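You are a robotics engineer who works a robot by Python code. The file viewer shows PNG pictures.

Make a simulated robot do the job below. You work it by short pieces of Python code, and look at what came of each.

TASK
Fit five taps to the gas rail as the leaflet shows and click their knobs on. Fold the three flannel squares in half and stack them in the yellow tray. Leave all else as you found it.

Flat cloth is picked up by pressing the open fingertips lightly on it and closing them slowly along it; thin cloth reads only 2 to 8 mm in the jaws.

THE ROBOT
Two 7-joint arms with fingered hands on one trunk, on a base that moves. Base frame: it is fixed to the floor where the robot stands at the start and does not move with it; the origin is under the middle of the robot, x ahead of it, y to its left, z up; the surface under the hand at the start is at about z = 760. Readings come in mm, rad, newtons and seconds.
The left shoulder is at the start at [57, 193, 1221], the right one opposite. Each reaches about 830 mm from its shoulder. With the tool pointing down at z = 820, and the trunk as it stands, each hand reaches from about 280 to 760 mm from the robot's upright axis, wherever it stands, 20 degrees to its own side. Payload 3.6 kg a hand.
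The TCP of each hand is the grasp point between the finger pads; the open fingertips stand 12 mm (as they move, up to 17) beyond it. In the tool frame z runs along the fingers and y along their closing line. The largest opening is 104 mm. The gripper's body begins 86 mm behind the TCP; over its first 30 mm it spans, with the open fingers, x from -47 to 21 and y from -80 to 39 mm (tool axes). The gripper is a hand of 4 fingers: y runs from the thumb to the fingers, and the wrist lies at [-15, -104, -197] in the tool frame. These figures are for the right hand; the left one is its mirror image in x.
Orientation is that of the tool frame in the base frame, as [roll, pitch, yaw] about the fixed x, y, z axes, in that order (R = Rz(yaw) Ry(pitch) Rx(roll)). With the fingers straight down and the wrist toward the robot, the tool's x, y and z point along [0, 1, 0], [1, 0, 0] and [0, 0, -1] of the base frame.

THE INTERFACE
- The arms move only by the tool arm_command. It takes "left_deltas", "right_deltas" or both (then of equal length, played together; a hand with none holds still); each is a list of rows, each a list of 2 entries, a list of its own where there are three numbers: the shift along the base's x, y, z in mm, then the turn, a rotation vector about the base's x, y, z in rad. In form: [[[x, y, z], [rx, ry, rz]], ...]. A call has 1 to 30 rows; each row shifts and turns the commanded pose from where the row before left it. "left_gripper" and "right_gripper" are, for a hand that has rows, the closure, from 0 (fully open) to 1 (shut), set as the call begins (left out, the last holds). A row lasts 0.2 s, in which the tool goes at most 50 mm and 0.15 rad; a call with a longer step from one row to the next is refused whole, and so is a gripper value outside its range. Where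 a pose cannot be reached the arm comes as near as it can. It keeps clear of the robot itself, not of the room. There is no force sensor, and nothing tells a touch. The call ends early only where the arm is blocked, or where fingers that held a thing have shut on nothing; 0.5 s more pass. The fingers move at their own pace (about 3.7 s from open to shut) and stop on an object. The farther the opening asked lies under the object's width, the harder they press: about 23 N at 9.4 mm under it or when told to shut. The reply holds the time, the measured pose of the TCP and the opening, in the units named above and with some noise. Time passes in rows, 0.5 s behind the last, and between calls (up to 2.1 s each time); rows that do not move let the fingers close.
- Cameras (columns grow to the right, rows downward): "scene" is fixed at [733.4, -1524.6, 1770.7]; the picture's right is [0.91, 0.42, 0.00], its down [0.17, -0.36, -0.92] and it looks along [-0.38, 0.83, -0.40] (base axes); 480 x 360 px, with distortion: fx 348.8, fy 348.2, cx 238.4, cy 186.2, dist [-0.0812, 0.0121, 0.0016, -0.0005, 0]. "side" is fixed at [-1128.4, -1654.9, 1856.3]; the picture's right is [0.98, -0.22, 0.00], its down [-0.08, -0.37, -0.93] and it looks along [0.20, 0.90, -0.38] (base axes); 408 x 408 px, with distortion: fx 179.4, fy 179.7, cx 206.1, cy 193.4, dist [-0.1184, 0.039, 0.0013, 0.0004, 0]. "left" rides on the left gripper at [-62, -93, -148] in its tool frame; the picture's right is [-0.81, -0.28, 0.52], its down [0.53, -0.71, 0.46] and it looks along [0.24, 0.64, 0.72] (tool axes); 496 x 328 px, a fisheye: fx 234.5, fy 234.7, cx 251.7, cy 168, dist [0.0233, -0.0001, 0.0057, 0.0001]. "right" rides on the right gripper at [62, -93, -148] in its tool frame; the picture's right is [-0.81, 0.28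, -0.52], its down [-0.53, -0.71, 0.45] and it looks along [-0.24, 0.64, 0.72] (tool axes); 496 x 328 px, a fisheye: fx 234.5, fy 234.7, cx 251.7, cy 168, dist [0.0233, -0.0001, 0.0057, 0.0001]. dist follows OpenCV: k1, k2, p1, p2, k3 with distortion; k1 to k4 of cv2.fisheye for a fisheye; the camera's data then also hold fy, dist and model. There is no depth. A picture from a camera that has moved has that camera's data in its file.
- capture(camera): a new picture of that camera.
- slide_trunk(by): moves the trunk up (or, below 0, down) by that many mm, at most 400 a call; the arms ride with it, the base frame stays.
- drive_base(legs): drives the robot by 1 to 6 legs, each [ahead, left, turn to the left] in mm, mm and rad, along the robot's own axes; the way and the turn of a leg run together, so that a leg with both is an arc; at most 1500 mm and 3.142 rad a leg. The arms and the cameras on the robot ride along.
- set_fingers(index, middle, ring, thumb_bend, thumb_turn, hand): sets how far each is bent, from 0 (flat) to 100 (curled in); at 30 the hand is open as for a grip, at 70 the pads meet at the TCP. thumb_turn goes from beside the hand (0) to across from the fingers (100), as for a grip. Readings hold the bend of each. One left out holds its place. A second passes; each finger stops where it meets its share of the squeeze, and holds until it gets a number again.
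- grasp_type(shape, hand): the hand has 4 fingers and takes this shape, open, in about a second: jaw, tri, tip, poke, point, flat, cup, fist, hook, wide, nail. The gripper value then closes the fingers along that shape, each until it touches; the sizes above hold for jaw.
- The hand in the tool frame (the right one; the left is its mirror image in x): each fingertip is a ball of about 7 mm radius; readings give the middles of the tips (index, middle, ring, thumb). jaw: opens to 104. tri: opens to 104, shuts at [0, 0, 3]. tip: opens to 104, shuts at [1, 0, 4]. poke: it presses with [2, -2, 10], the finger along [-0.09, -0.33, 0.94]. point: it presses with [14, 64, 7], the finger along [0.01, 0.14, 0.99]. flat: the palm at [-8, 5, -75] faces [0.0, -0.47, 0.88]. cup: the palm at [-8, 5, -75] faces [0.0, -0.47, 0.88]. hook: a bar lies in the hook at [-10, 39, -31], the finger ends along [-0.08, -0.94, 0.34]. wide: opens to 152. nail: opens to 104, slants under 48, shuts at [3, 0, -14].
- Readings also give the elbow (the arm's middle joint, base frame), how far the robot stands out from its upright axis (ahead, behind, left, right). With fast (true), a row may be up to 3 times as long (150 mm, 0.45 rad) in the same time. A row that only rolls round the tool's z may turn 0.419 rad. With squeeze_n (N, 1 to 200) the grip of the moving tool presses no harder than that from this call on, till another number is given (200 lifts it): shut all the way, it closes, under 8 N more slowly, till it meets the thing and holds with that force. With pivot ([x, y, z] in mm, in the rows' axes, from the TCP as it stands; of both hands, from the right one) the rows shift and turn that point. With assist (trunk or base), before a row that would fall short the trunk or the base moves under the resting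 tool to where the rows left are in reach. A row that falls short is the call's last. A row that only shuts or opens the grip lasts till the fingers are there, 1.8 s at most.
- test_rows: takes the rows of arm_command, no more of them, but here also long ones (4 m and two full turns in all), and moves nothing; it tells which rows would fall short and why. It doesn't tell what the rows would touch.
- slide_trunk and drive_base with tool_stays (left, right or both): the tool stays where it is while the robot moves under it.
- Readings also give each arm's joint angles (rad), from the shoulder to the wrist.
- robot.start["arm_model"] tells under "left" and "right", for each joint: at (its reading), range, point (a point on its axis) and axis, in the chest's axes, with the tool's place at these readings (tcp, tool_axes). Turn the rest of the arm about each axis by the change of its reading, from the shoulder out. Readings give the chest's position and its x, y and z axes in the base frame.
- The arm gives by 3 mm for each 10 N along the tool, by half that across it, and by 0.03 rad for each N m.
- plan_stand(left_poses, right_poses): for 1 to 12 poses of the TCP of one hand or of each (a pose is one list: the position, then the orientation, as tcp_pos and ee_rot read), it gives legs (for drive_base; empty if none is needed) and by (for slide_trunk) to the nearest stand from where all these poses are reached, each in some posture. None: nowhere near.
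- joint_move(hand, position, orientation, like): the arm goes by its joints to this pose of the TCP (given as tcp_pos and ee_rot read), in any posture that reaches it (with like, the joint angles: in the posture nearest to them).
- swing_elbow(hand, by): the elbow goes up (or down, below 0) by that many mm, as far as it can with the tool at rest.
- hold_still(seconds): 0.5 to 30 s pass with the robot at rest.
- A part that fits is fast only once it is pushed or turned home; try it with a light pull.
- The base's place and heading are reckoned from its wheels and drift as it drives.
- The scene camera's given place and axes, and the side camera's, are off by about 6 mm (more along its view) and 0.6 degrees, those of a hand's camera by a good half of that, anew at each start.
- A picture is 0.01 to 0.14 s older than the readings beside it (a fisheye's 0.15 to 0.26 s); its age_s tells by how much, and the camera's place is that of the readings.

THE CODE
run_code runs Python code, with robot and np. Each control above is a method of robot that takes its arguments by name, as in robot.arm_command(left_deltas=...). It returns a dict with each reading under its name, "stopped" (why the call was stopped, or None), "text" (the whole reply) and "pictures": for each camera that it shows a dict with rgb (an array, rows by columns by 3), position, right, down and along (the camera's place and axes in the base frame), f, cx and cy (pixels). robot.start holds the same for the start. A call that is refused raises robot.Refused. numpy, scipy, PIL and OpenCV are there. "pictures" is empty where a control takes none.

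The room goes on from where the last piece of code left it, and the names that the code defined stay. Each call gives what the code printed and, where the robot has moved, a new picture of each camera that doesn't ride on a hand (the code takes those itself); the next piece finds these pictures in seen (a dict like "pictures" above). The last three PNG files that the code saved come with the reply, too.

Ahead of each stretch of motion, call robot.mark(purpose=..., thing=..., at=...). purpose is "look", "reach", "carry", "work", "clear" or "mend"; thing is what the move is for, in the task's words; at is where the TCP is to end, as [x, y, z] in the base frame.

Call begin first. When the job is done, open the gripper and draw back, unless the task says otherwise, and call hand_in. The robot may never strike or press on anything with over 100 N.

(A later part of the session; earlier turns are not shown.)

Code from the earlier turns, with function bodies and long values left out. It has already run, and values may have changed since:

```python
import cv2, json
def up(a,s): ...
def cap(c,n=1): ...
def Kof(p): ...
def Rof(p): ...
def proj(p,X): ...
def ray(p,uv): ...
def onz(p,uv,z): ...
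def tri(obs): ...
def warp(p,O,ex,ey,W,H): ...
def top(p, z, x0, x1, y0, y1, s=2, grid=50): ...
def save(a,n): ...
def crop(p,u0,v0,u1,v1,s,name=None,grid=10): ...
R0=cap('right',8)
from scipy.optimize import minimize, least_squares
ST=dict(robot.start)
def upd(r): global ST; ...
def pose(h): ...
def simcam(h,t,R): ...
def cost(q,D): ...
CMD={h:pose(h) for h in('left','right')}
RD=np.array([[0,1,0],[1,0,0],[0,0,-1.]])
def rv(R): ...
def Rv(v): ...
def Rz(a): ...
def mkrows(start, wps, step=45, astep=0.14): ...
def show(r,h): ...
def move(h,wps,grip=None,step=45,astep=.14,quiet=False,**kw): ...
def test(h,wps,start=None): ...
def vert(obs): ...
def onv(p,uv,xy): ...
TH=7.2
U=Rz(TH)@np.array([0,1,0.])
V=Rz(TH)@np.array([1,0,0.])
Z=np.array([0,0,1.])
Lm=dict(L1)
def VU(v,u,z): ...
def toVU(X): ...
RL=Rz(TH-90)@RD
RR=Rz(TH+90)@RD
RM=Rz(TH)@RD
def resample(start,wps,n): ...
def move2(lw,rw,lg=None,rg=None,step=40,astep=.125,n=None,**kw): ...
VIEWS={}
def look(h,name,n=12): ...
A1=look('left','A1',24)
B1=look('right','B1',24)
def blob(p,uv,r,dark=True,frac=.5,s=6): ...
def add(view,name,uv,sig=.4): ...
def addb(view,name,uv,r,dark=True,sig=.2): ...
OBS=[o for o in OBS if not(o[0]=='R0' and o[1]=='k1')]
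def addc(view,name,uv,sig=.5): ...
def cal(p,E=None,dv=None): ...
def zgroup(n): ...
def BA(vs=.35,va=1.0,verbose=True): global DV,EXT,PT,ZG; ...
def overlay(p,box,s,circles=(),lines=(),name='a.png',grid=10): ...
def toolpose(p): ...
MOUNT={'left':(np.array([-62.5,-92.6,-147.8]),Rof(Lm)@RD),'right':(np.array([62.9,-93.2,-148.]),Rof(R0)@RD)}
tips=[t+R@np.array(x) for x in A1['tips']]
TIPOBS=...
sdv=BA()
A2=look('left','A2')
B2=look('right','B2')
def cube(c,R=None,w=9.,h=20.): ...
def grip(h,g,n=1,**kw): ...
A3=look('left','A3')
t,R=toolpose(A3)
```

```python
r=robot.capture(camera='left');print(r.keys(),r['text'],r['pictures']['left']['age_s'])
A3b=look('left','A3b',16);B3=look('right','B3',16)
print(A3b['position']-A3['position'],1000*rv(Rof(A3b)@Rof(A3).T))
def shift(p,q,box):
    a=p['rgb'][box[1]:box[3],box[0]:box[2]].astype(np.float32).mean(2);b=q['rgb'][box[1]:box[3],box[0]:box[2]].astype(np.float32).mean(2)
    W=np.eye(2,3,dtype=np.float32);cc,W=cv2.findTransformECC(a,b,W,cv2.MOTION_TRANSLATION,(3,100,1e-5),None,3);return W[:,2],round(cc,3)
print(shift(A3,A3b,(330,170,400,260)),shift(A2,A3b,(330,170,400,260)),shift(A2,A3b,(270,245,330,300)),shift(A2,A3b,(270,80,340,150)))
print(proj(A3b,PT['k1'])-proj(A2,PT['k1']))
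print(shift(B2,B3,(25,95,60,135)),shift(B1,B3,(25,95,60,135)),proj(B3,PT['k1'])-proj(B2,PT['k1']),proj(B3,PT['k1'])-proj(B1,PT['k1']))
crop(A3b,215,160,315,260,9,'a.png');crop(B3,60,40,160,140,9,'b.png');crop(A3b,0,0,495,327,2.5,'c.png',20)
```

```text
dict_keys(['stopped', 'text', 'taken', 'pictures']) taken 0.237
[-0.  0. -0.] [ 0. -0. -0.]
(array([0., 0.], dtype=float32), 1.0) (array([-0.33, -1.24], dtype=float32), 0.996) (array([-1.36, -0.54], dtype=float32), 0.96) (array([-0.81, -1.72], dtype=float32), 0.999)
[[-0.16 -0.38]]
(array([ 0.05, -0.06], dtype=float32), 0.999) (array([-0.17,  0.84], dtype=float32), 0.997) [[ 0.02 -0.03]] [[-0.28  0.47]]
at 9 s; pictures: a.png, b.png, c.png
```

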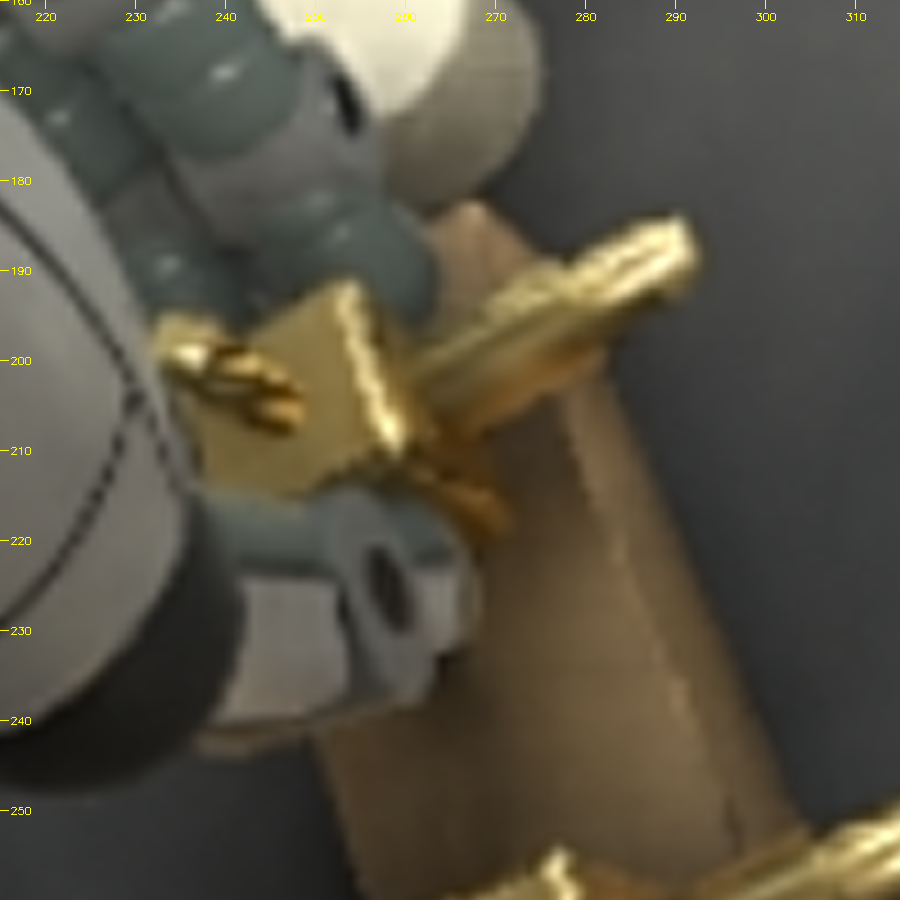

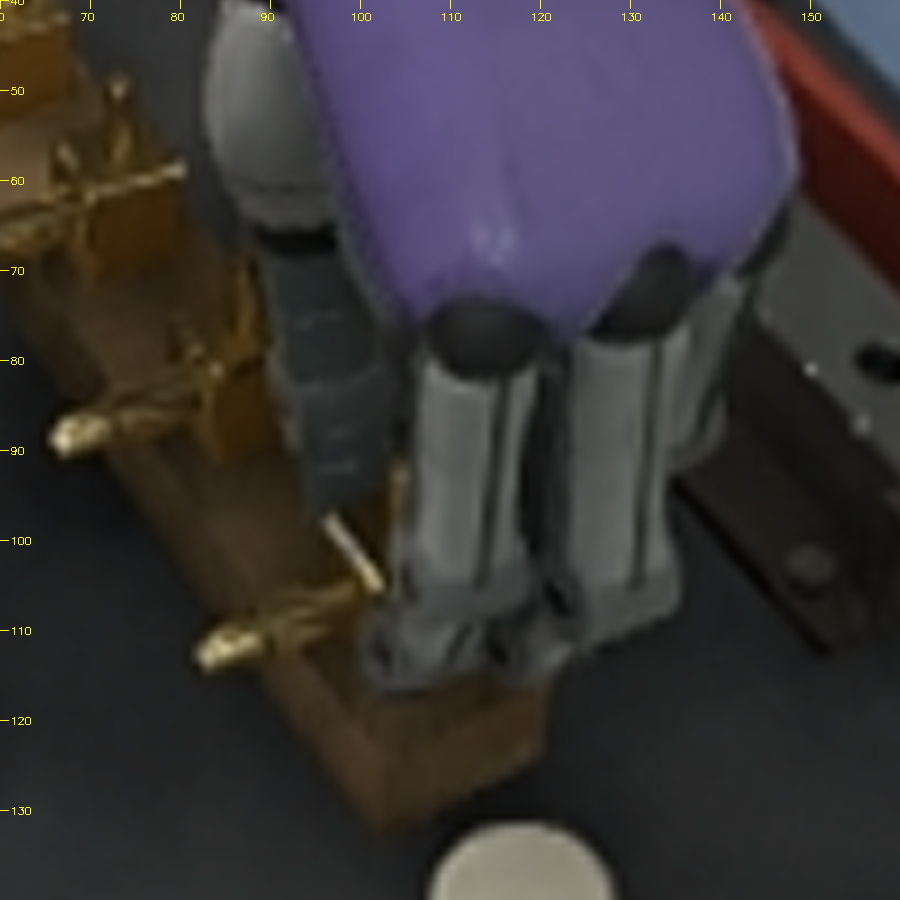

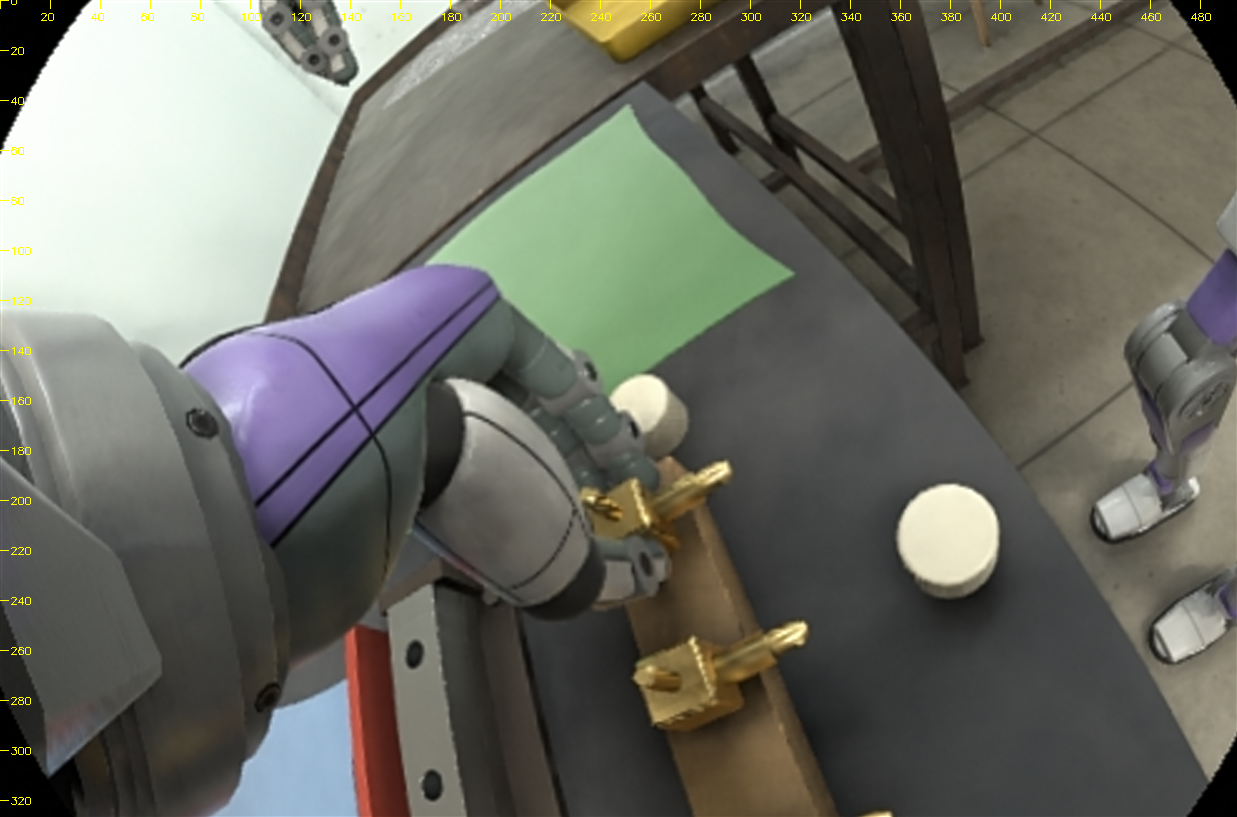

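```python
def settle(h): return (CMD[h][0],None)
def mv(h,wps,grip=None,z=1,**kw):
    wps=list(wps)+[(wps[-1][0],None)]*z
    return move(h,wps,grip,**kw)
robot.mark(purpose='carry',thing='tap 1',at=list(VU(565.2,41.4,806)))
r=mv('left',[(VU(453.2,-67.4,822),None,12.5),(VU(453.2,-67.4,850),None),(VU(510,-13,868),RM),(VU(565.2,41.4,850),RR),(VU(565.2,41.4,834),None)],astep=.145)
A4=look('left','A4',16);B4=look('right','B4',16)
print(ST['left_fingertips'],ST['left_joint angles'])
crop(A4,215,160,315,260,9,'a.png');crop(B4,60,0,200,110,8,'b.png');crop(A4,0,0,495,327,2.5,'c.png',20)
```

```text
left t=14.7 stopped: None tcp [555.3 112.5 834.1] err [-0.25  0.59  0.1 ] rot err [ 0.09  0.01 -0.  ] grip 12.7
[[-8.9, 13.2, 4.1], [10.2, 13.3, 3.5], [25.9, -3.9, -65.0], [-1.8, -15.6, 3.2]] [1.161, -0.229, -0.304, 0.925, -0.565, -1.981, 1.906]
at 15 s; pictures: scene, side, a.png, b.png, c.png
```

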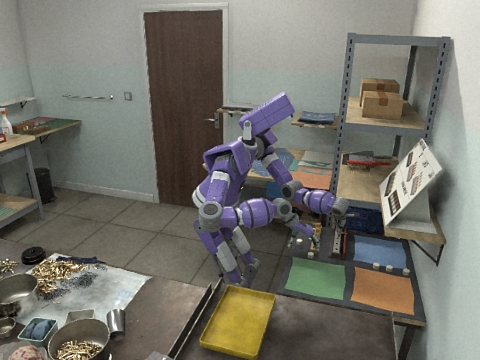

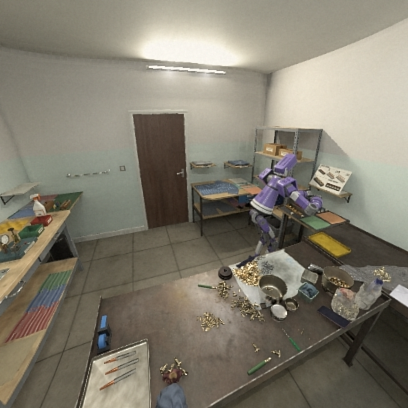

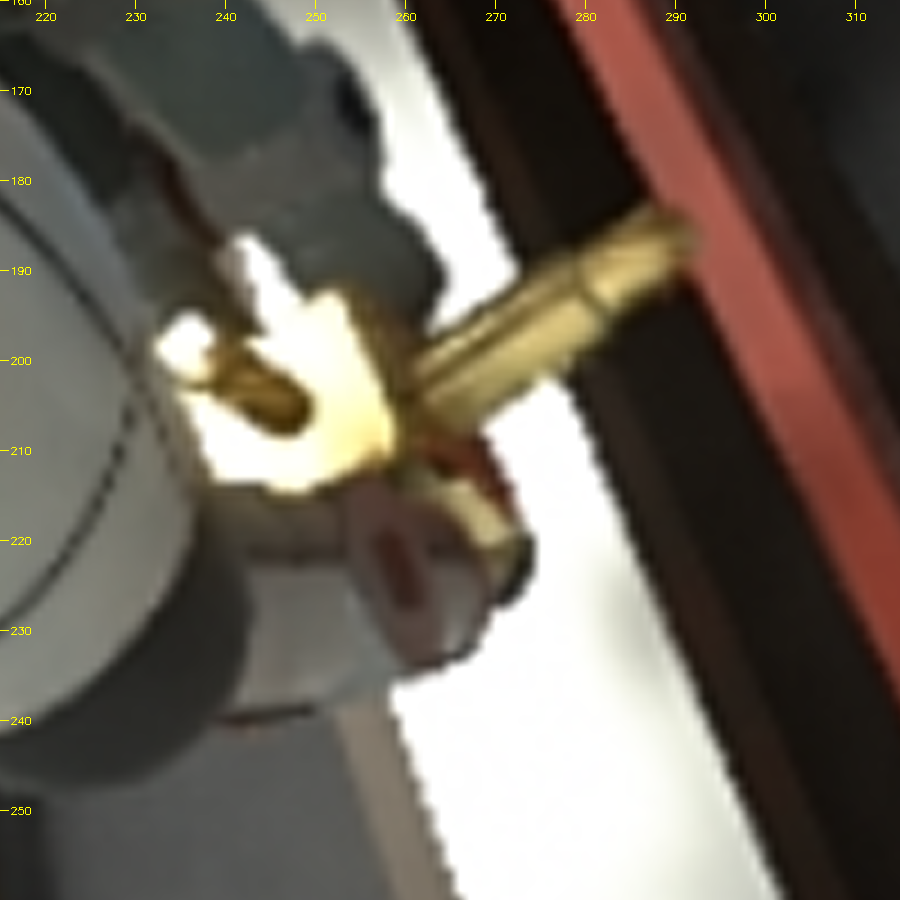

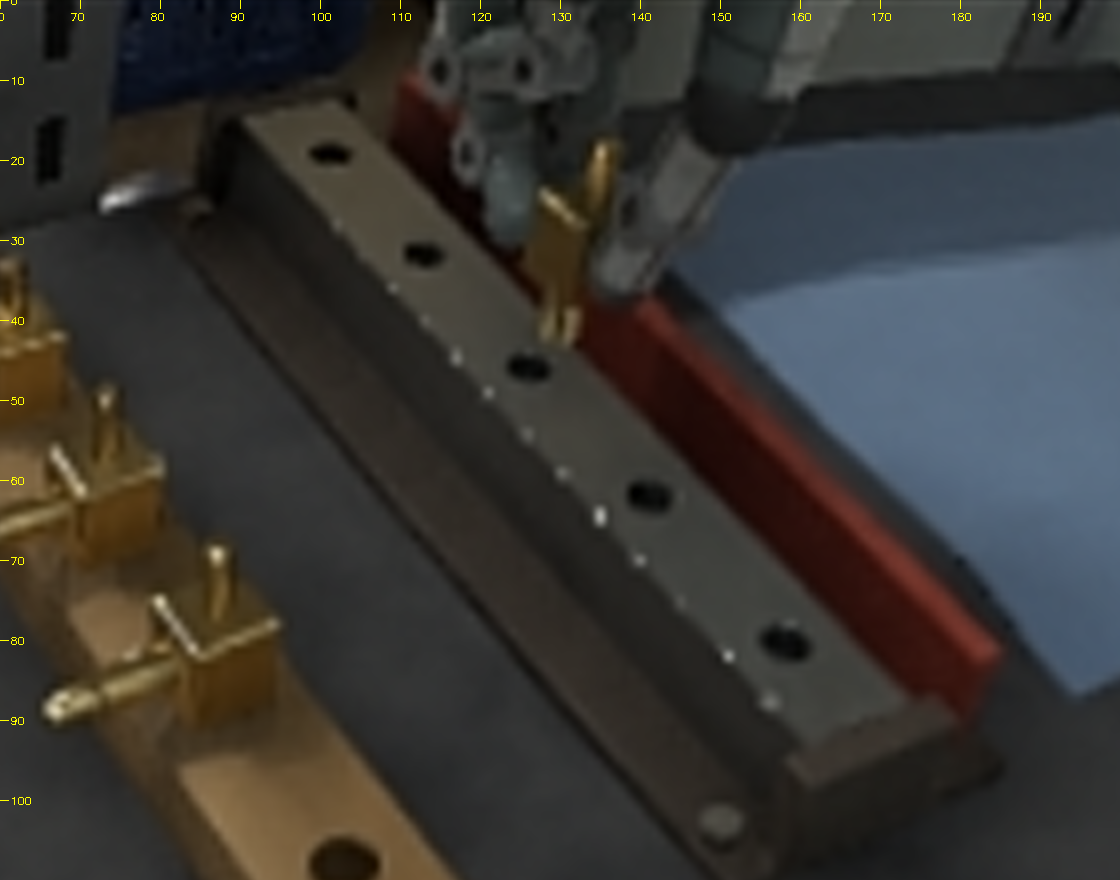

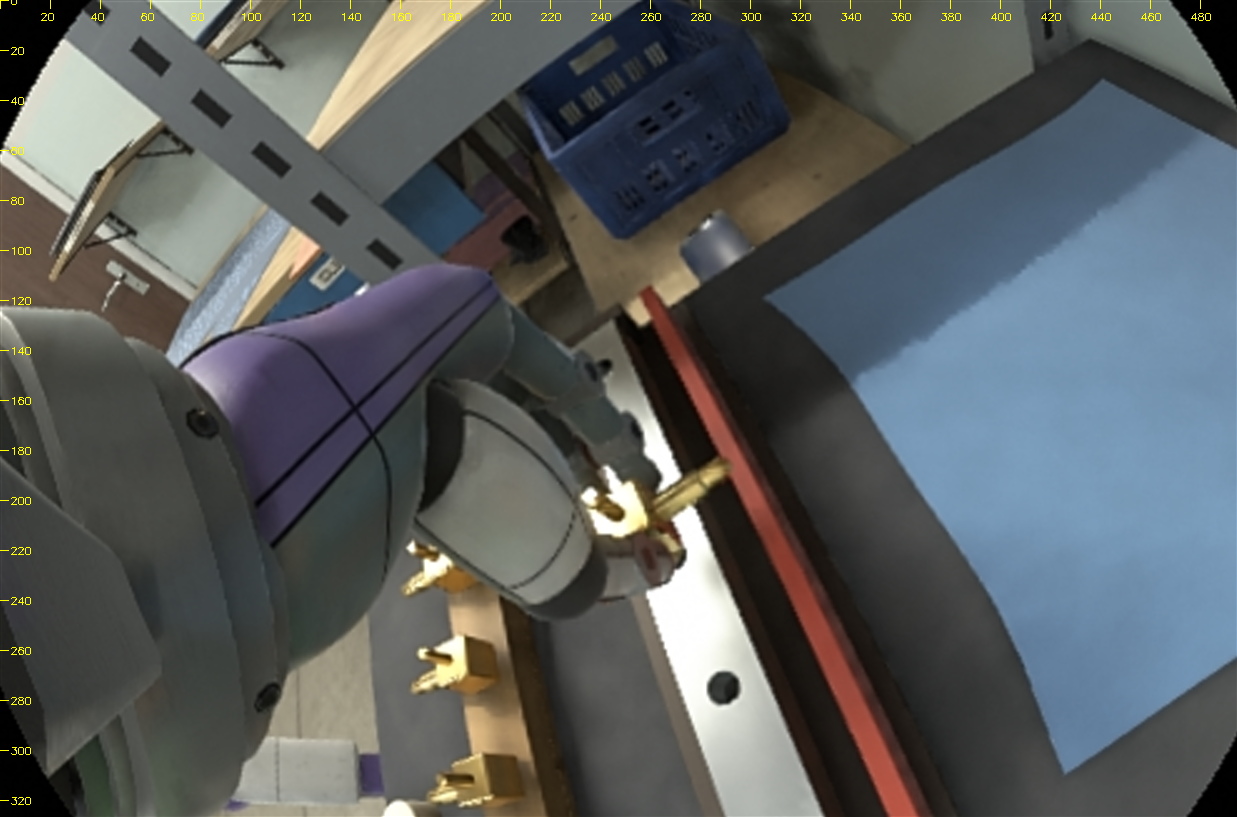

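```python
addb('A4','h1',(289,275),9);addc('A4','b_nl',(305.6,119));addc('A4','b_fl',(441,31.5));addc('A4','b_nr',(425.7,309))
addb('A3b','h0',(165.6,261.5),7.5);addb('A3b','h1',(173,313.5),8);addb('A3b','k1',(379,213.5),24,False);addc('A3b','g_nl',(318,109));addc('A3b','g_nr',(251,41.5))
for k,uv in enumerate([(158,80.3),(141,62),(126,46),(113,31.8),(101,19.2)]): addb('B4','h%d'%k,uv,4.5)
addb('B4','k0',(118,140),12,False);addb('B4','k1',(42,113),11,False)
for k,uv in dict(g_fl=(201.2,114.3),o_nl=(214,104),b_nr=(194.8,87.5),b_fr=(256.3,64.5),o_fl=(274.2,80),g_nl=(80.4,193.5),b_fl=(200,14.3)).items(): addc('B4',k,uv)
print({n:proj(cal(A4),PT[n])[0] for n in ['s1','s2','s3','h2','h4']})
crop(A4,150,210,220,327,9,'a.png',10);crop(B4,110,5,150,55,20,'b.png',5);crop(A4,228,178,298,238,16,'c.png',5)
```

```text
A4 h1 [289.34 275.03] [0.34 0.03] 6.67
A3b h0 [165.68 261.65] [0.08 0.15] 4.45
A3b h1 [172.86 314.08] [-0.14  0.58] 5.06
A3b k1 [379.37 213.47] [ 0.37 -0.03] 19.69
B4 h0 [158.15  80.5 ] [0.15 0.2 ] 2.53
B4 h1 [141.11  62.06] [0.11 0.06] 2.38
B4 h2 [126.05  45.97] [ 0.05 -0.03] 2.13
B4 h3 [112.91  31.78] [-0.09 -0.02] 1.93
B4 h4 [101.3   19.21] [0.3  0.01] 1.84
B4 k0 [118.11 140.26] [0.11 0.26] 9.04
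B4 k1 [ 41.77 112.95] [-0.23 -0.05] 8.22
{'s1': array([180.86, 314.33]), 's2': array([172.78, 263.55]), 's3': array([167.96, 222.14]), 'h2': array([274.31, 223.46]), 'h4': array([244.12, 147.5 ])}
at 15 s; pictures: a.png, b.png, c.png
```

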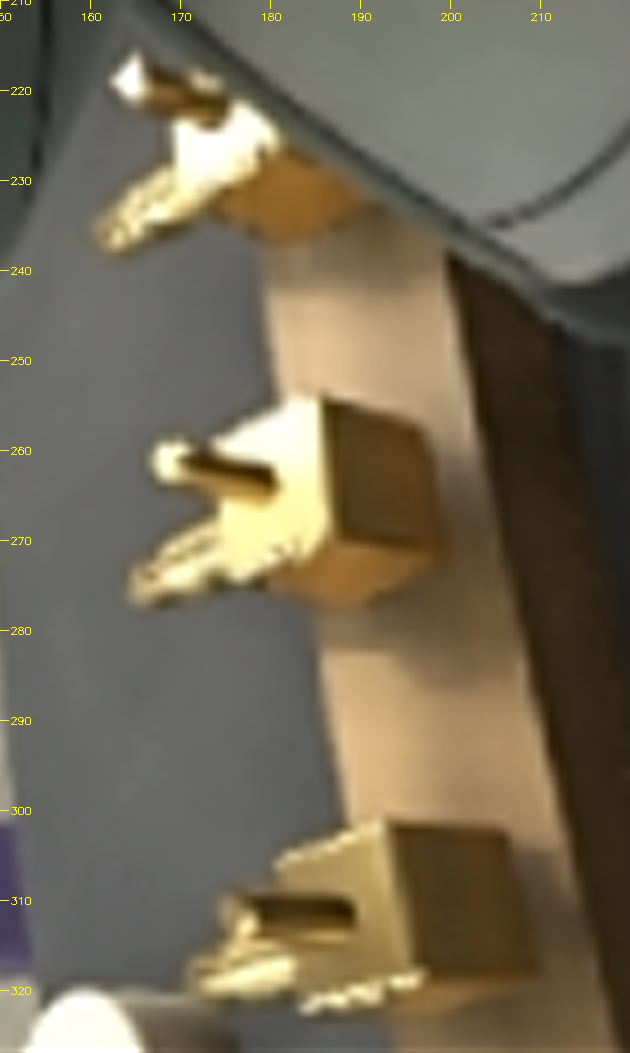

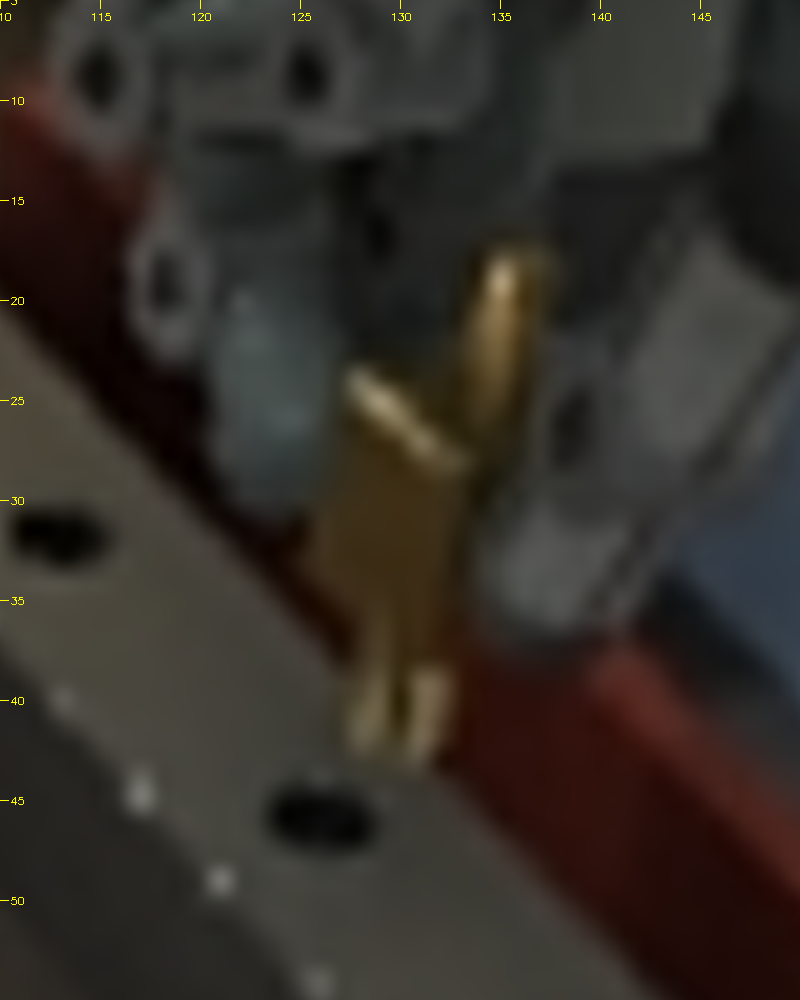

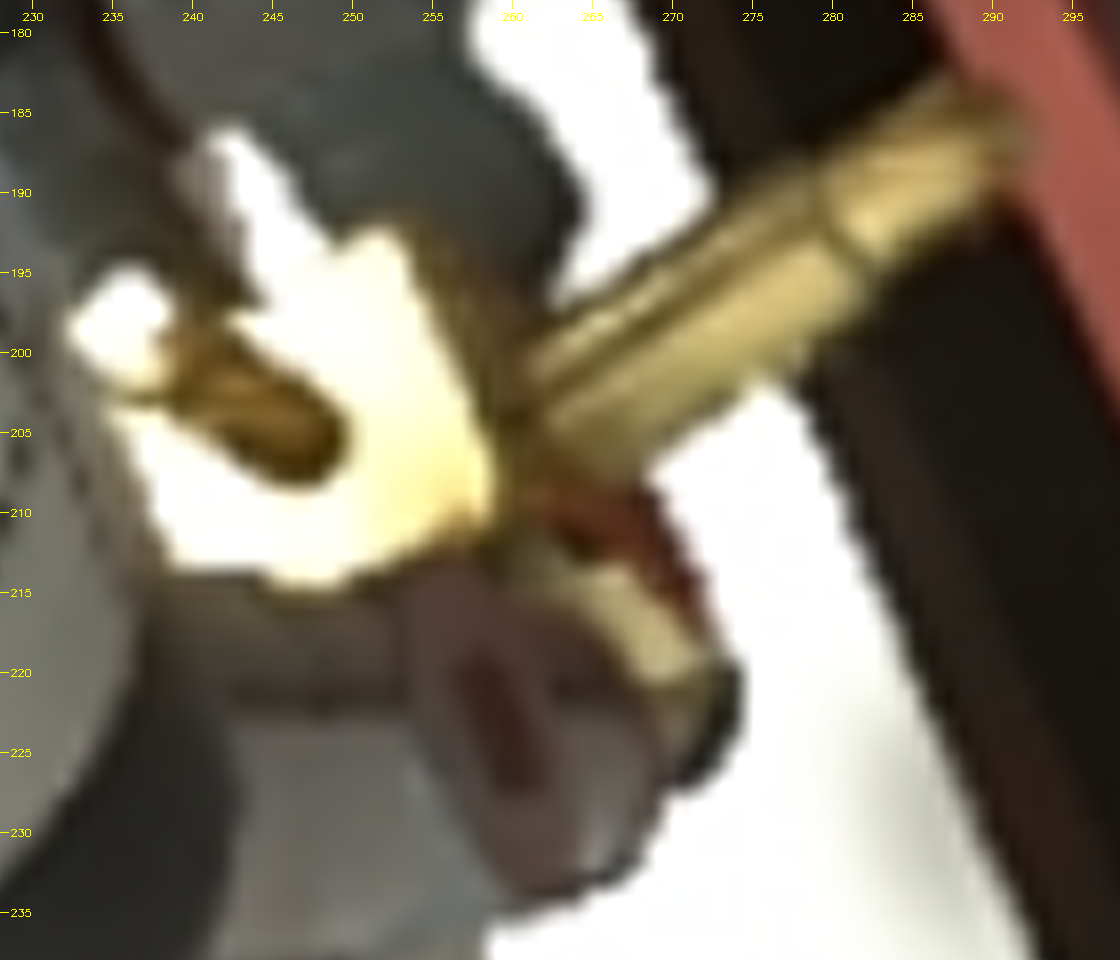

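```python
for k,uv in dict(s3=(164.3,218.5),s2=(168.8,261.2),s1=(176.5,311),t2a=(185.4,253.6),t2b=(187,269.8),t1a=(192.4,301),t1b=(196.3,319)).items(): add('A4',k,uv,.5)
VS={'A1':2.5,'B1':2.5,'R1':3}
def BA(vs=.35,va=1.0,verbose=True):
    global EXT,PT,ZG,DV
    names=sorted({o[1] for o in OBS});views=sorted({o[0] for o in OBS});hs=['left','right']
    gs=sorted({zgroup(n) for n in names}-{None});z0=dict(zk=776,zt=802,zs=817,zc=760,zh=790)
    X0=[]
    for n in names:
        ob=[(VIEWS[o[0]],o[2]) for o in OBS if o[1]==n]
        X0.append(PT[n] if n in PT else onz(*ob[0],z0[zgroup(n)]) if zgroup(n) else tri(ob)[0])
    x0=np.r_[EXT['left'],EXT['right'],np.zeros(6*len(views)),[z0[g] for g in gs],np.ravel(X0)]
    def un(x):
        E=dict(left=x[:6],right=x[6:12]);dv={v:x[12+6*i:18+6*i] for i,v in enumerate(views)};k=12+6*len(views)
        return E,dv,dict(zip(gs,x[k:k+len(gs)])),dict(zip(names,x[k+len(gs):].reshape(-1,3)))
    byv={v:[o for o in OBS if o[0]==v] for v in views}
    def res(x,det=False):
        E,dv,zg,P=un(x);r=[]
        for v in views:
            c=cal(VIEWS[v],E,dv[v]);ob=byv[v];e=proj(c,[P[o[1]] for o in ob])-np.array([o[2] for o in ob])
            r.append((e/np.array([o[3] for o in ob])[:,None]).ravel());r.append(dv[v]/np.r_[[vs]*3,[va]*3]/VS.get(v,1))
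            if det: print(v,'rms',np.sqrt((e**2).mean()).round(2),'dv',dv[v],[(o[1],ee.round(1).tolist()) for o,ee in zip(ob,e) if np.abs(ee).max()>.9])
        for p,X,uv,sg in TIPOBS: r.append((proj(cal(p,E),X)[0]-uv)/sg)
        for h in hs: r.append(E[h]/np.r_[[3.]*3,[6.]*3])
        for n in names:
            if zgroup(n): r.append([(P[n][2]-zg[zgroup(n)])/(.5 if zgroup(n)=='zc' else .1)])
        for k in (1,2,3): r.append((P['h%d'%(k-1)]+P['h%d'%(k+1)]-2*P['h%d'%k])/.05)
        r.append([(zg['zc']-761)/3])
        return np.concatenate(r)
    s=least_squares(res,x0,loss='soft_l1',f_scale=2,x_scale='jac');EXT,DV,ZG,PT=un(s.x);EXT['scene']=np.zeros(6)
    cov=np.linalg.inv(s.jac.T@s.jac);sd=np.sqrt(np.diag(cov))
    if verbose: res(s.x,True);print('EXT',EXT,'sd',sd[:12]);print({k:round(v,1) for k,v in ZG.items()})
    return un(sd)
sdv=BA()
for n in ['h0','h2','h4','s0','s1','s2','s3','s4','t0a','t0b','t0c','t0d']: print(n,toVU(PT[n]),sdv[3][n])
for p,X,uv,s in TIPOBS: print(proj(cal(p),X)[0]-uv)
cA=cal(A4,None,DV['A4']);cB=cal(B4,None,DV['B4'])
print('spindle top',toVU(tri([(cA,(235.6,198.3)),(cB,(135.7,18.3))])[0]),tri([(cA,(235.6,198.3)),(cB,(135.7,18.3))])[1], 'tcp',toVU(toolpose(A4)[0]))
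```

```text
A1 rms 0.28 dv [-0.18 -0.35  0.12  0.86 -1.54  1.33] [('t0a', [-1.1, 0.5])]
A3b rms 0.25 dv [-0.18 -0.04  0.11 -0.22 -0.27 -0.1 ] []
A4 rms 0.27 dv [ 0.02 -0.1  -0.14  0.23  0.11 -0.16] []
B1 rms 0.32 dv [-0.28 -1.01  0.3   0.01  0.56  0.29] []
B4 rms 0.12 dv [ 0.03 -0.13 -0.03  0.14  0.38  0.03] []
Lm rms 0.23 dv [ 0.03  0.21  0.05 -0.55  0.42  0.12] []
R0 rms 0.24 dv [ 0.3   0.23 -0.01 -0.39  0.34  0.08] []
R1 rms 0.16 dv [ -0.95   0.37  -0.45  -0.61 -17.19  -4.27] []
EXT {'left': array([ 1.17,  2.32, -3.47,  0.75, -2.84, -0.27]), 'right': array([ 0.9 , -0.75,  8.06, -1.81,  3.06, -1.58]), 'scene': array([0., 0., 0., 0., 0., 0.])} sd [0.67 0.63 0.89 1.72 1.71 1.74 1.07 0.88 1.23 1.84 2.11 1.83]
{'zc': np.float64(761.8), 'zh': np.float64(792.2), 'zk': np.float64(777.9), 'zs': np.float64(819.1), 'zt': np.float64(803.5)}
h0 [562.38 -65.36 792.17] [0.39 0.36 1.11]
h2 [561.96  42.73 792.16] [0.35 0.33 1.11]
h4 [561.55 150.81 792.15] [0.5  0.49 1.11]
s0 [451.27 -65.25 819.06] [0.6  0.59 1.15]
s1 [452.24 -11.7  819.07] [0.45 0.4  1.14]
s2 [451.76  42.38 819.07] [0.57 0.49 1.15]
s3 [451.46  96.46 819.07] [0.8  0.8  1.15]
s4 [450.81 148.43 819.06] [1.08 2.11 1.15]
t0a [459.65 -57.25 803.47] [0.66 0.56 1.13]
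t0b [461.91 -75.51 803.46] [0.71 0.73 1.13]
t0c [442.82 -75.15 803.47] [0.56 0.55 1.13]
t0d [442.8  -56.29 803.45] [0.51 0.49 1.13]
[0.38 0.08]
[-0.12  0.71]
[0.84 0.62]
spindle top [566.13  40.58 854.54] [array([0.1, 0.1]), array([-0. , -0.1])] tcp [565.19  40.71 833.37]
at 15 s; pictures: none, as the robot has not moved
```

```python
# tap frame: origin top centre of block, x along nozzle, z up
DIM=dict(w=9.2,H=22.,S=15.5,P=13.,N=39.,nz=11.)
def tapP(name,D=DIM):
    w,H=D['w'],D['H']
    return np.array(dict(st=(0,0,D['S']),sb=(0,0,0),pp=(w,w,0),pm=(w,-w,0),mp=(-w,w,0),mm=(-w,-w,0),ppb=(w,w,-H),pmb=(w,-w,-H),mpb=(-w,w,-H),mmb=(-w,-w,-H),peg=(0,0,-H-D['P']),noz=(D['N'],0,-D['nz']))[name],float)
def fittap(obs,c0,R0_,free=(),rs=4.,zs=None):
    def un(x):
        D=dict(DIM);D.update(zip(free,x[6:]));return x[:3],Rv(np.radians(x[3:6]))@R0_,D
    def res(x):
        c,R,D=un(x);r=[(proj(p,c+R@tapP(n,D))[0]-uv)/.5 for p,n,uv in obs]
        r.append(x[3:6]/rs);r.append([(x[6+i]-DIM[k])/3 for i,k in enumerate(free)])
        if zs: r.append([(x[2]-c0[2])/zs])
        return np.concatenate(r)
    s=least_squares(res,np.r_[c0,0,0,0,[DIM[k] for k in free]]);c,R,D=un(s.x)
    print('res',(s.fun[:2*len(obs)]*.5).round(1));print('top',toVU(c),'rot(vuz)',toVU(s.x[3:6]),{k:round(D[k],1) for k in free},'peg',toVU(c+R@tapP('peg',D)),'sd',np.sqrt(np.diag(np.linalg.inv(s.jac.T@s.jac)))[:6])
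    return c,R,D
def tapw(c,R,D=DIM):
    P=lambda n:c+R@tapP(n,D)
    L=[np.array([P(n) for n in('pp','pm','mm','mp','pp')]),np.array([P(n) for n in('ppb','pmb','mmb','mpb','ppb')])]+[np.array([P(n),P(n+'b')]) for n in('pp','pm','mm','mp')]
    L+=[np.array([P('st'),P('sb')]),np.array([P('noz'),c+R@np.array([D['w'],0,-D['nz']])]),ring(P('peg'),4,R),ring(P('st'),2.5,R)]
    return L
def ring(c,r,R=np.eye(3)):
    th=np.linspace(0,2*np.pi,25);return c+(R@np.array([r*np.cos(th),r*np.sin(th),0*th])).T
ob=[(cA,'st',(235.6,198.3)),(cA,'sb',(246.3,205)),(cA,'pp',(252.8,192)),(cA,'pm',(259,211)),(cA,'pmb',(272,220.7)),(cA,'noz',(290,186.5)),
    (cB,'st',(135.7,18.3)),(cB,'mp',(127.5,23.7)),(cB,'mm',(132.8,28.2)),(cB,'peg',(129.5,42)),(cB,'mpb',(124.8,33))]
c,Rt,D=fittap(ob,VU(566,40.6,839),Rz(TH),free=('H','S','P','N','nz','w'))
overlay(A4,(228,178,298,238),16,lines=tapw(c,Rt,D)+[ring(PT['h2'],4.5)],name='a.png');overlay(B4,(110,5,150,55),20,lines=tapw(c,Rt,D)+[ring(PT['h2'],4.5)],name='b.png')
```

```text
res [ 0.1  0.1 -0.2  1.1  0.3 -0.4 -0.1 -0.6 -0.2 -0.4  0.1  0.1  0.4 -0.3 -0.1 -0.4 -0.5 -0.1  0.2 -0.1  0.   0.7]
top [565.94  39.5  840.65] rot(vuz) [-2.21  1.93 -1.52] {'H': np.float64(22.1), 'S': np.float64(14.6), 'P': np.float64(14.5), 'N': np.float64(36.5), 'nz': np.float64(5.6), 'w': np.float64(9.0)} peg [564.69  38.1  804.07] sd [0.23 0.34 0.5  1.26 0.86 1.34]
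at 15 s; pictures: a.png, b.png
```

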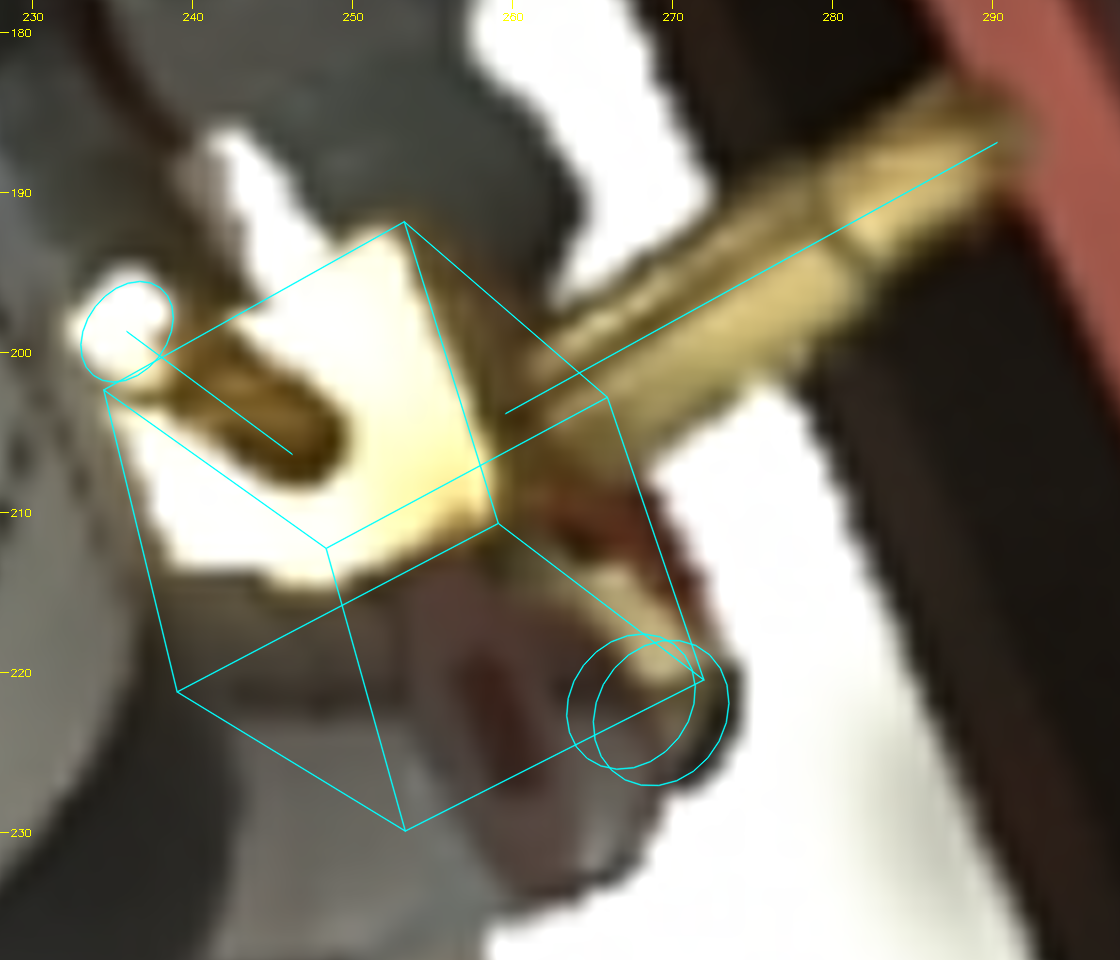

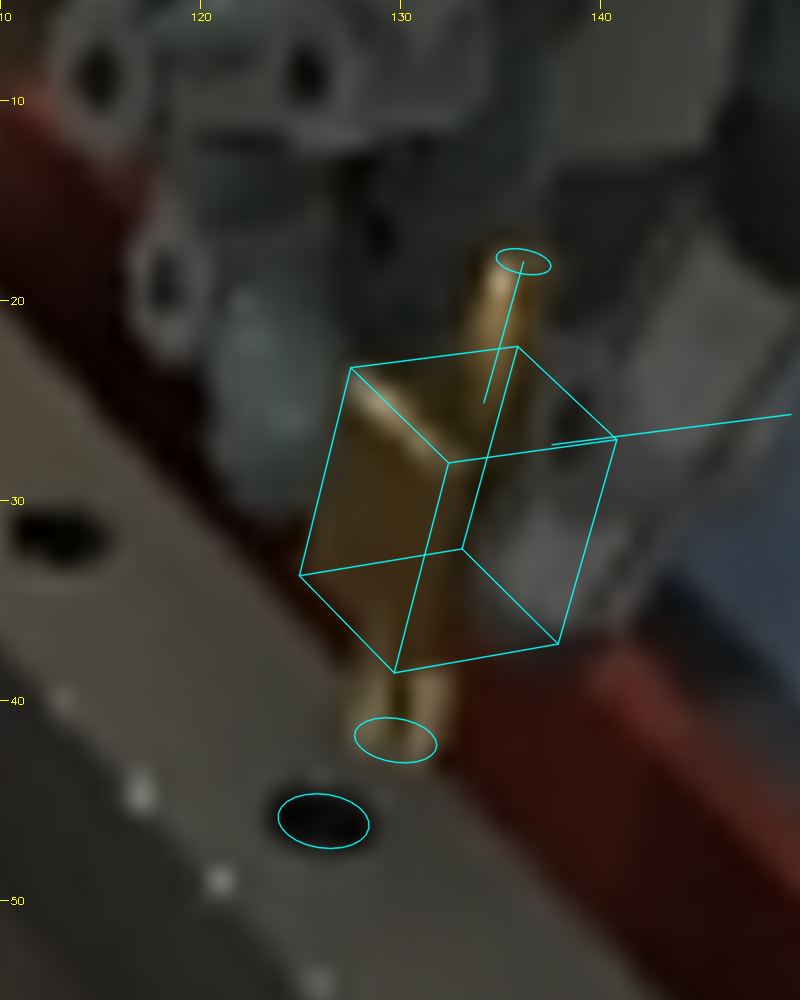

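```python
DIM.update(w=9.,H=22.,S=14.5,P=14.,N=36.5,nz=6.)
Rprior=Rv(np.radians(-2*V+0*U))@Rz(TH)
c,Rt,D=fittap(ob,VU(566,40.6,839),Rprior,free=('H','S','P','N','nz'),rs=1.5)
print(toVU(np.degrees(rv(Rt@Rz(-TH)))))
def align(h,pt,Rcur,target,Rdes):
    dR=Rdes@Rcur.T;t,R=CMD[h];return target+dR@(t-pt),dR@R
peg=c+Rt@tapP('peg',D)
t1,R1_=align('left',peg,Rt,PT['h2']+2.5*Z,Rz(TH));print(toVU(t1))
r=mv('left',[(t1,R1_,6)])
A5=look('left','A5',16);B5=look('right','B5',16)
c5=c+0;dR=R1_@A4['cmd'][1].T;c5=t1+dR@(c-A4['cmd'][0]);R5=dR@Rt
overlay(A5,(228,178,298,238),16,lines=tapw(c5,R5,D)+[ring(PT['h2'],5.2)],name='a.png');overlay(B5,(108,10,148,60),20,lines=[ring(PT['h2'],5.2)],name='b.png')
print(toVU(toolpose(A5)[0]-t1),toVU(toolpose(A4)[0]-A4['cmd'][0]))
```

```text
res [ 0.1  0.2 -0.2  1.2  0.3 -0.3 -0.1 -0.6 -0.2 -0.5  0.   0.   0.3 -0.3 -0.1 -0.3 -0.5 -0.1  0.2  0.   0.1  0.7]
top [565.95  39.47 840.61] rot(vuz) [-0.32  1.67 -1.49] {'H': np.float64(22.0), 'S': np.float64(14.6), 'P': np.float64(14.7), 'N': np.float64(36.4), 'nz': np.float64(5.5)} peg [564.85  37.99 803.94] sd [0.22 0.32 0.48 0.91 0.75 0.98]
[-2.32  1.69 -1.46]
[561.35  44.91 824.83]
left t=15.4 stopped: None tcp [551.2 114.9 824.6] err [-0.1  -0.01 -0.23] rot err [-0.08 -0.07 -0.  ] grip 13.2
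[ 0.05 -1.35 -1.03] [-0.01 -0.69 -0.63]
at 15 s; pictures: scene, side, a.png, b.png
```

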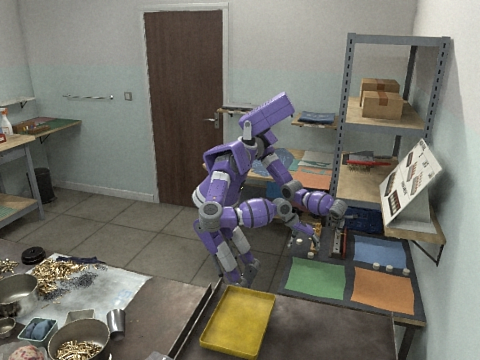

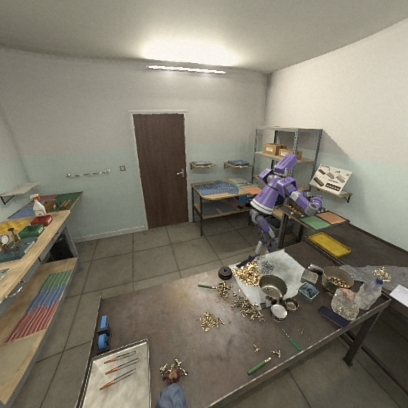

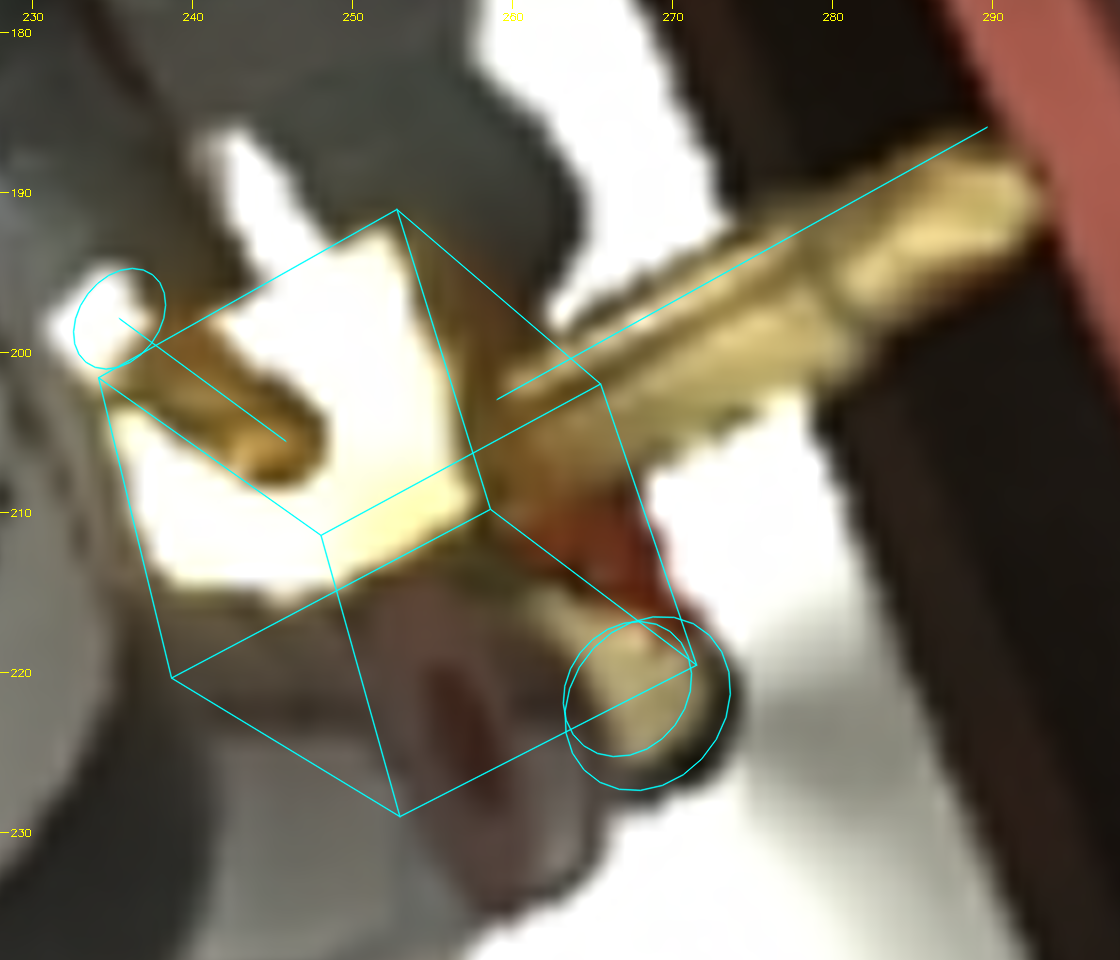

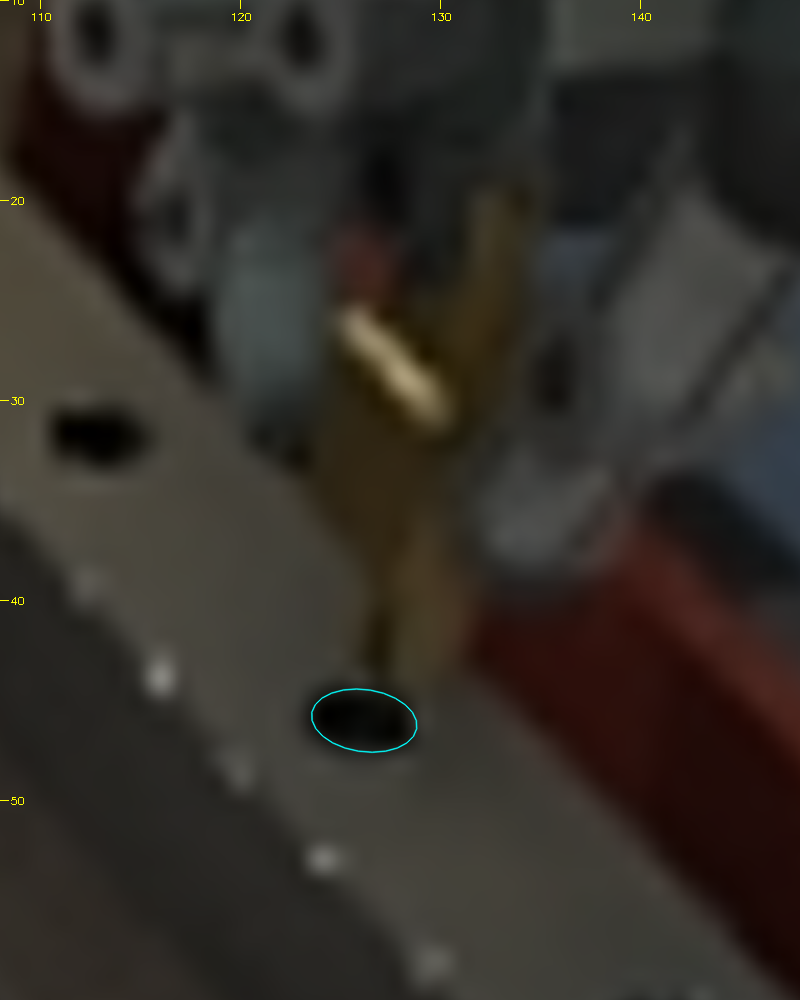

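```python
print(r['text'])
A5b=look('left','A5b',16);B5b=look('right','B5b',24)
print(shift(A5,A5b,(228,178,298,238)),shift(A5,A5b,(275,260,305,290)))
def boost(im,g=2.2): return np.clip(im.astype(float)*g,0,255).astype(np.uint8)
save(np.hstack([boost(crop(B4,112,10,144,56,18,None,5)),boost(crop(B5b,112,10,144,56,18,None,5))]),'b.png')
save(np.hstack([crop(A4,225,165,300,240,9,None,10),crop(A5b,225,165,300,240,9,None,10)]),'a.png')
q,_=blob(A5b,proj(cal(A5b),PT['h1'])[0],9);print(q-proj(cal(A5b),PT['h1'])[0])
```

```text
time: 15.4
left_tcp_pos: [551.2, 114.9, 824.6]
left_ee_rot: [3.103, 0.031, -2.991]
left_grip_width: 13.2
left_shape: tri
left_bend: [65.0, 65.0, 100.0, 63.0, 100.0]
left_fingertips: [[-8.9, 13.2, 4.1], [8.8, 13.6, 4.5], [25.9, -3.9, -65.0], [1.0, -16.1, 1.4]]
left_joint angles: [1.15, -0.204, -0.386, 0.913, -0.517, -1.988, 1.993]
left_elbow: [283.0, 119.0, 1016.0]
right_tcp_pos: [449.4, -250.0, 929.9]
right_ee_rot: [3.14, 0.002, 2.004]
right_grip_width: 103.7
right_shape: jaw
right_bend: [30.0, 30.0, 30.0, 30.0, 97.0]
right_fingertips: [[6.6, 58.2, 2.6], [-10.6, 58.2, 4.0], [-28.4, 59.8, 0.1], [-0.4, -59.3, 2.5]]
right_joint angles: [0.775, 1.196, -0.518, 2.15, 1.009, -1.045, 0.339]
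right_elbow: [127.0, -478.0, 1111.0]
left joints allow a turn about the tool's z of: [4.014, -0.349]
trunk travel left (down, up): [-450.0, 86.0]
robot x, y, heading: [0.9, -1.4, 0.002]
stands out: [640.0, 260.0, 260.0, 550.0]
chest position: [38.8, 0.2, 1228.8]
chest axes: [[0.9192, 0.0, -0.3937], [0.0, 1.0, -0.0001], [0.3937, 0.0001, 0.9192]]
(array([ 0., -0.], dtype=float32), 1.0) (array([0.  , 0.01], dtype=float32), 1.0)
[ 1.1  -0.94]
at 15 s; pictures: b.png, a.png
```

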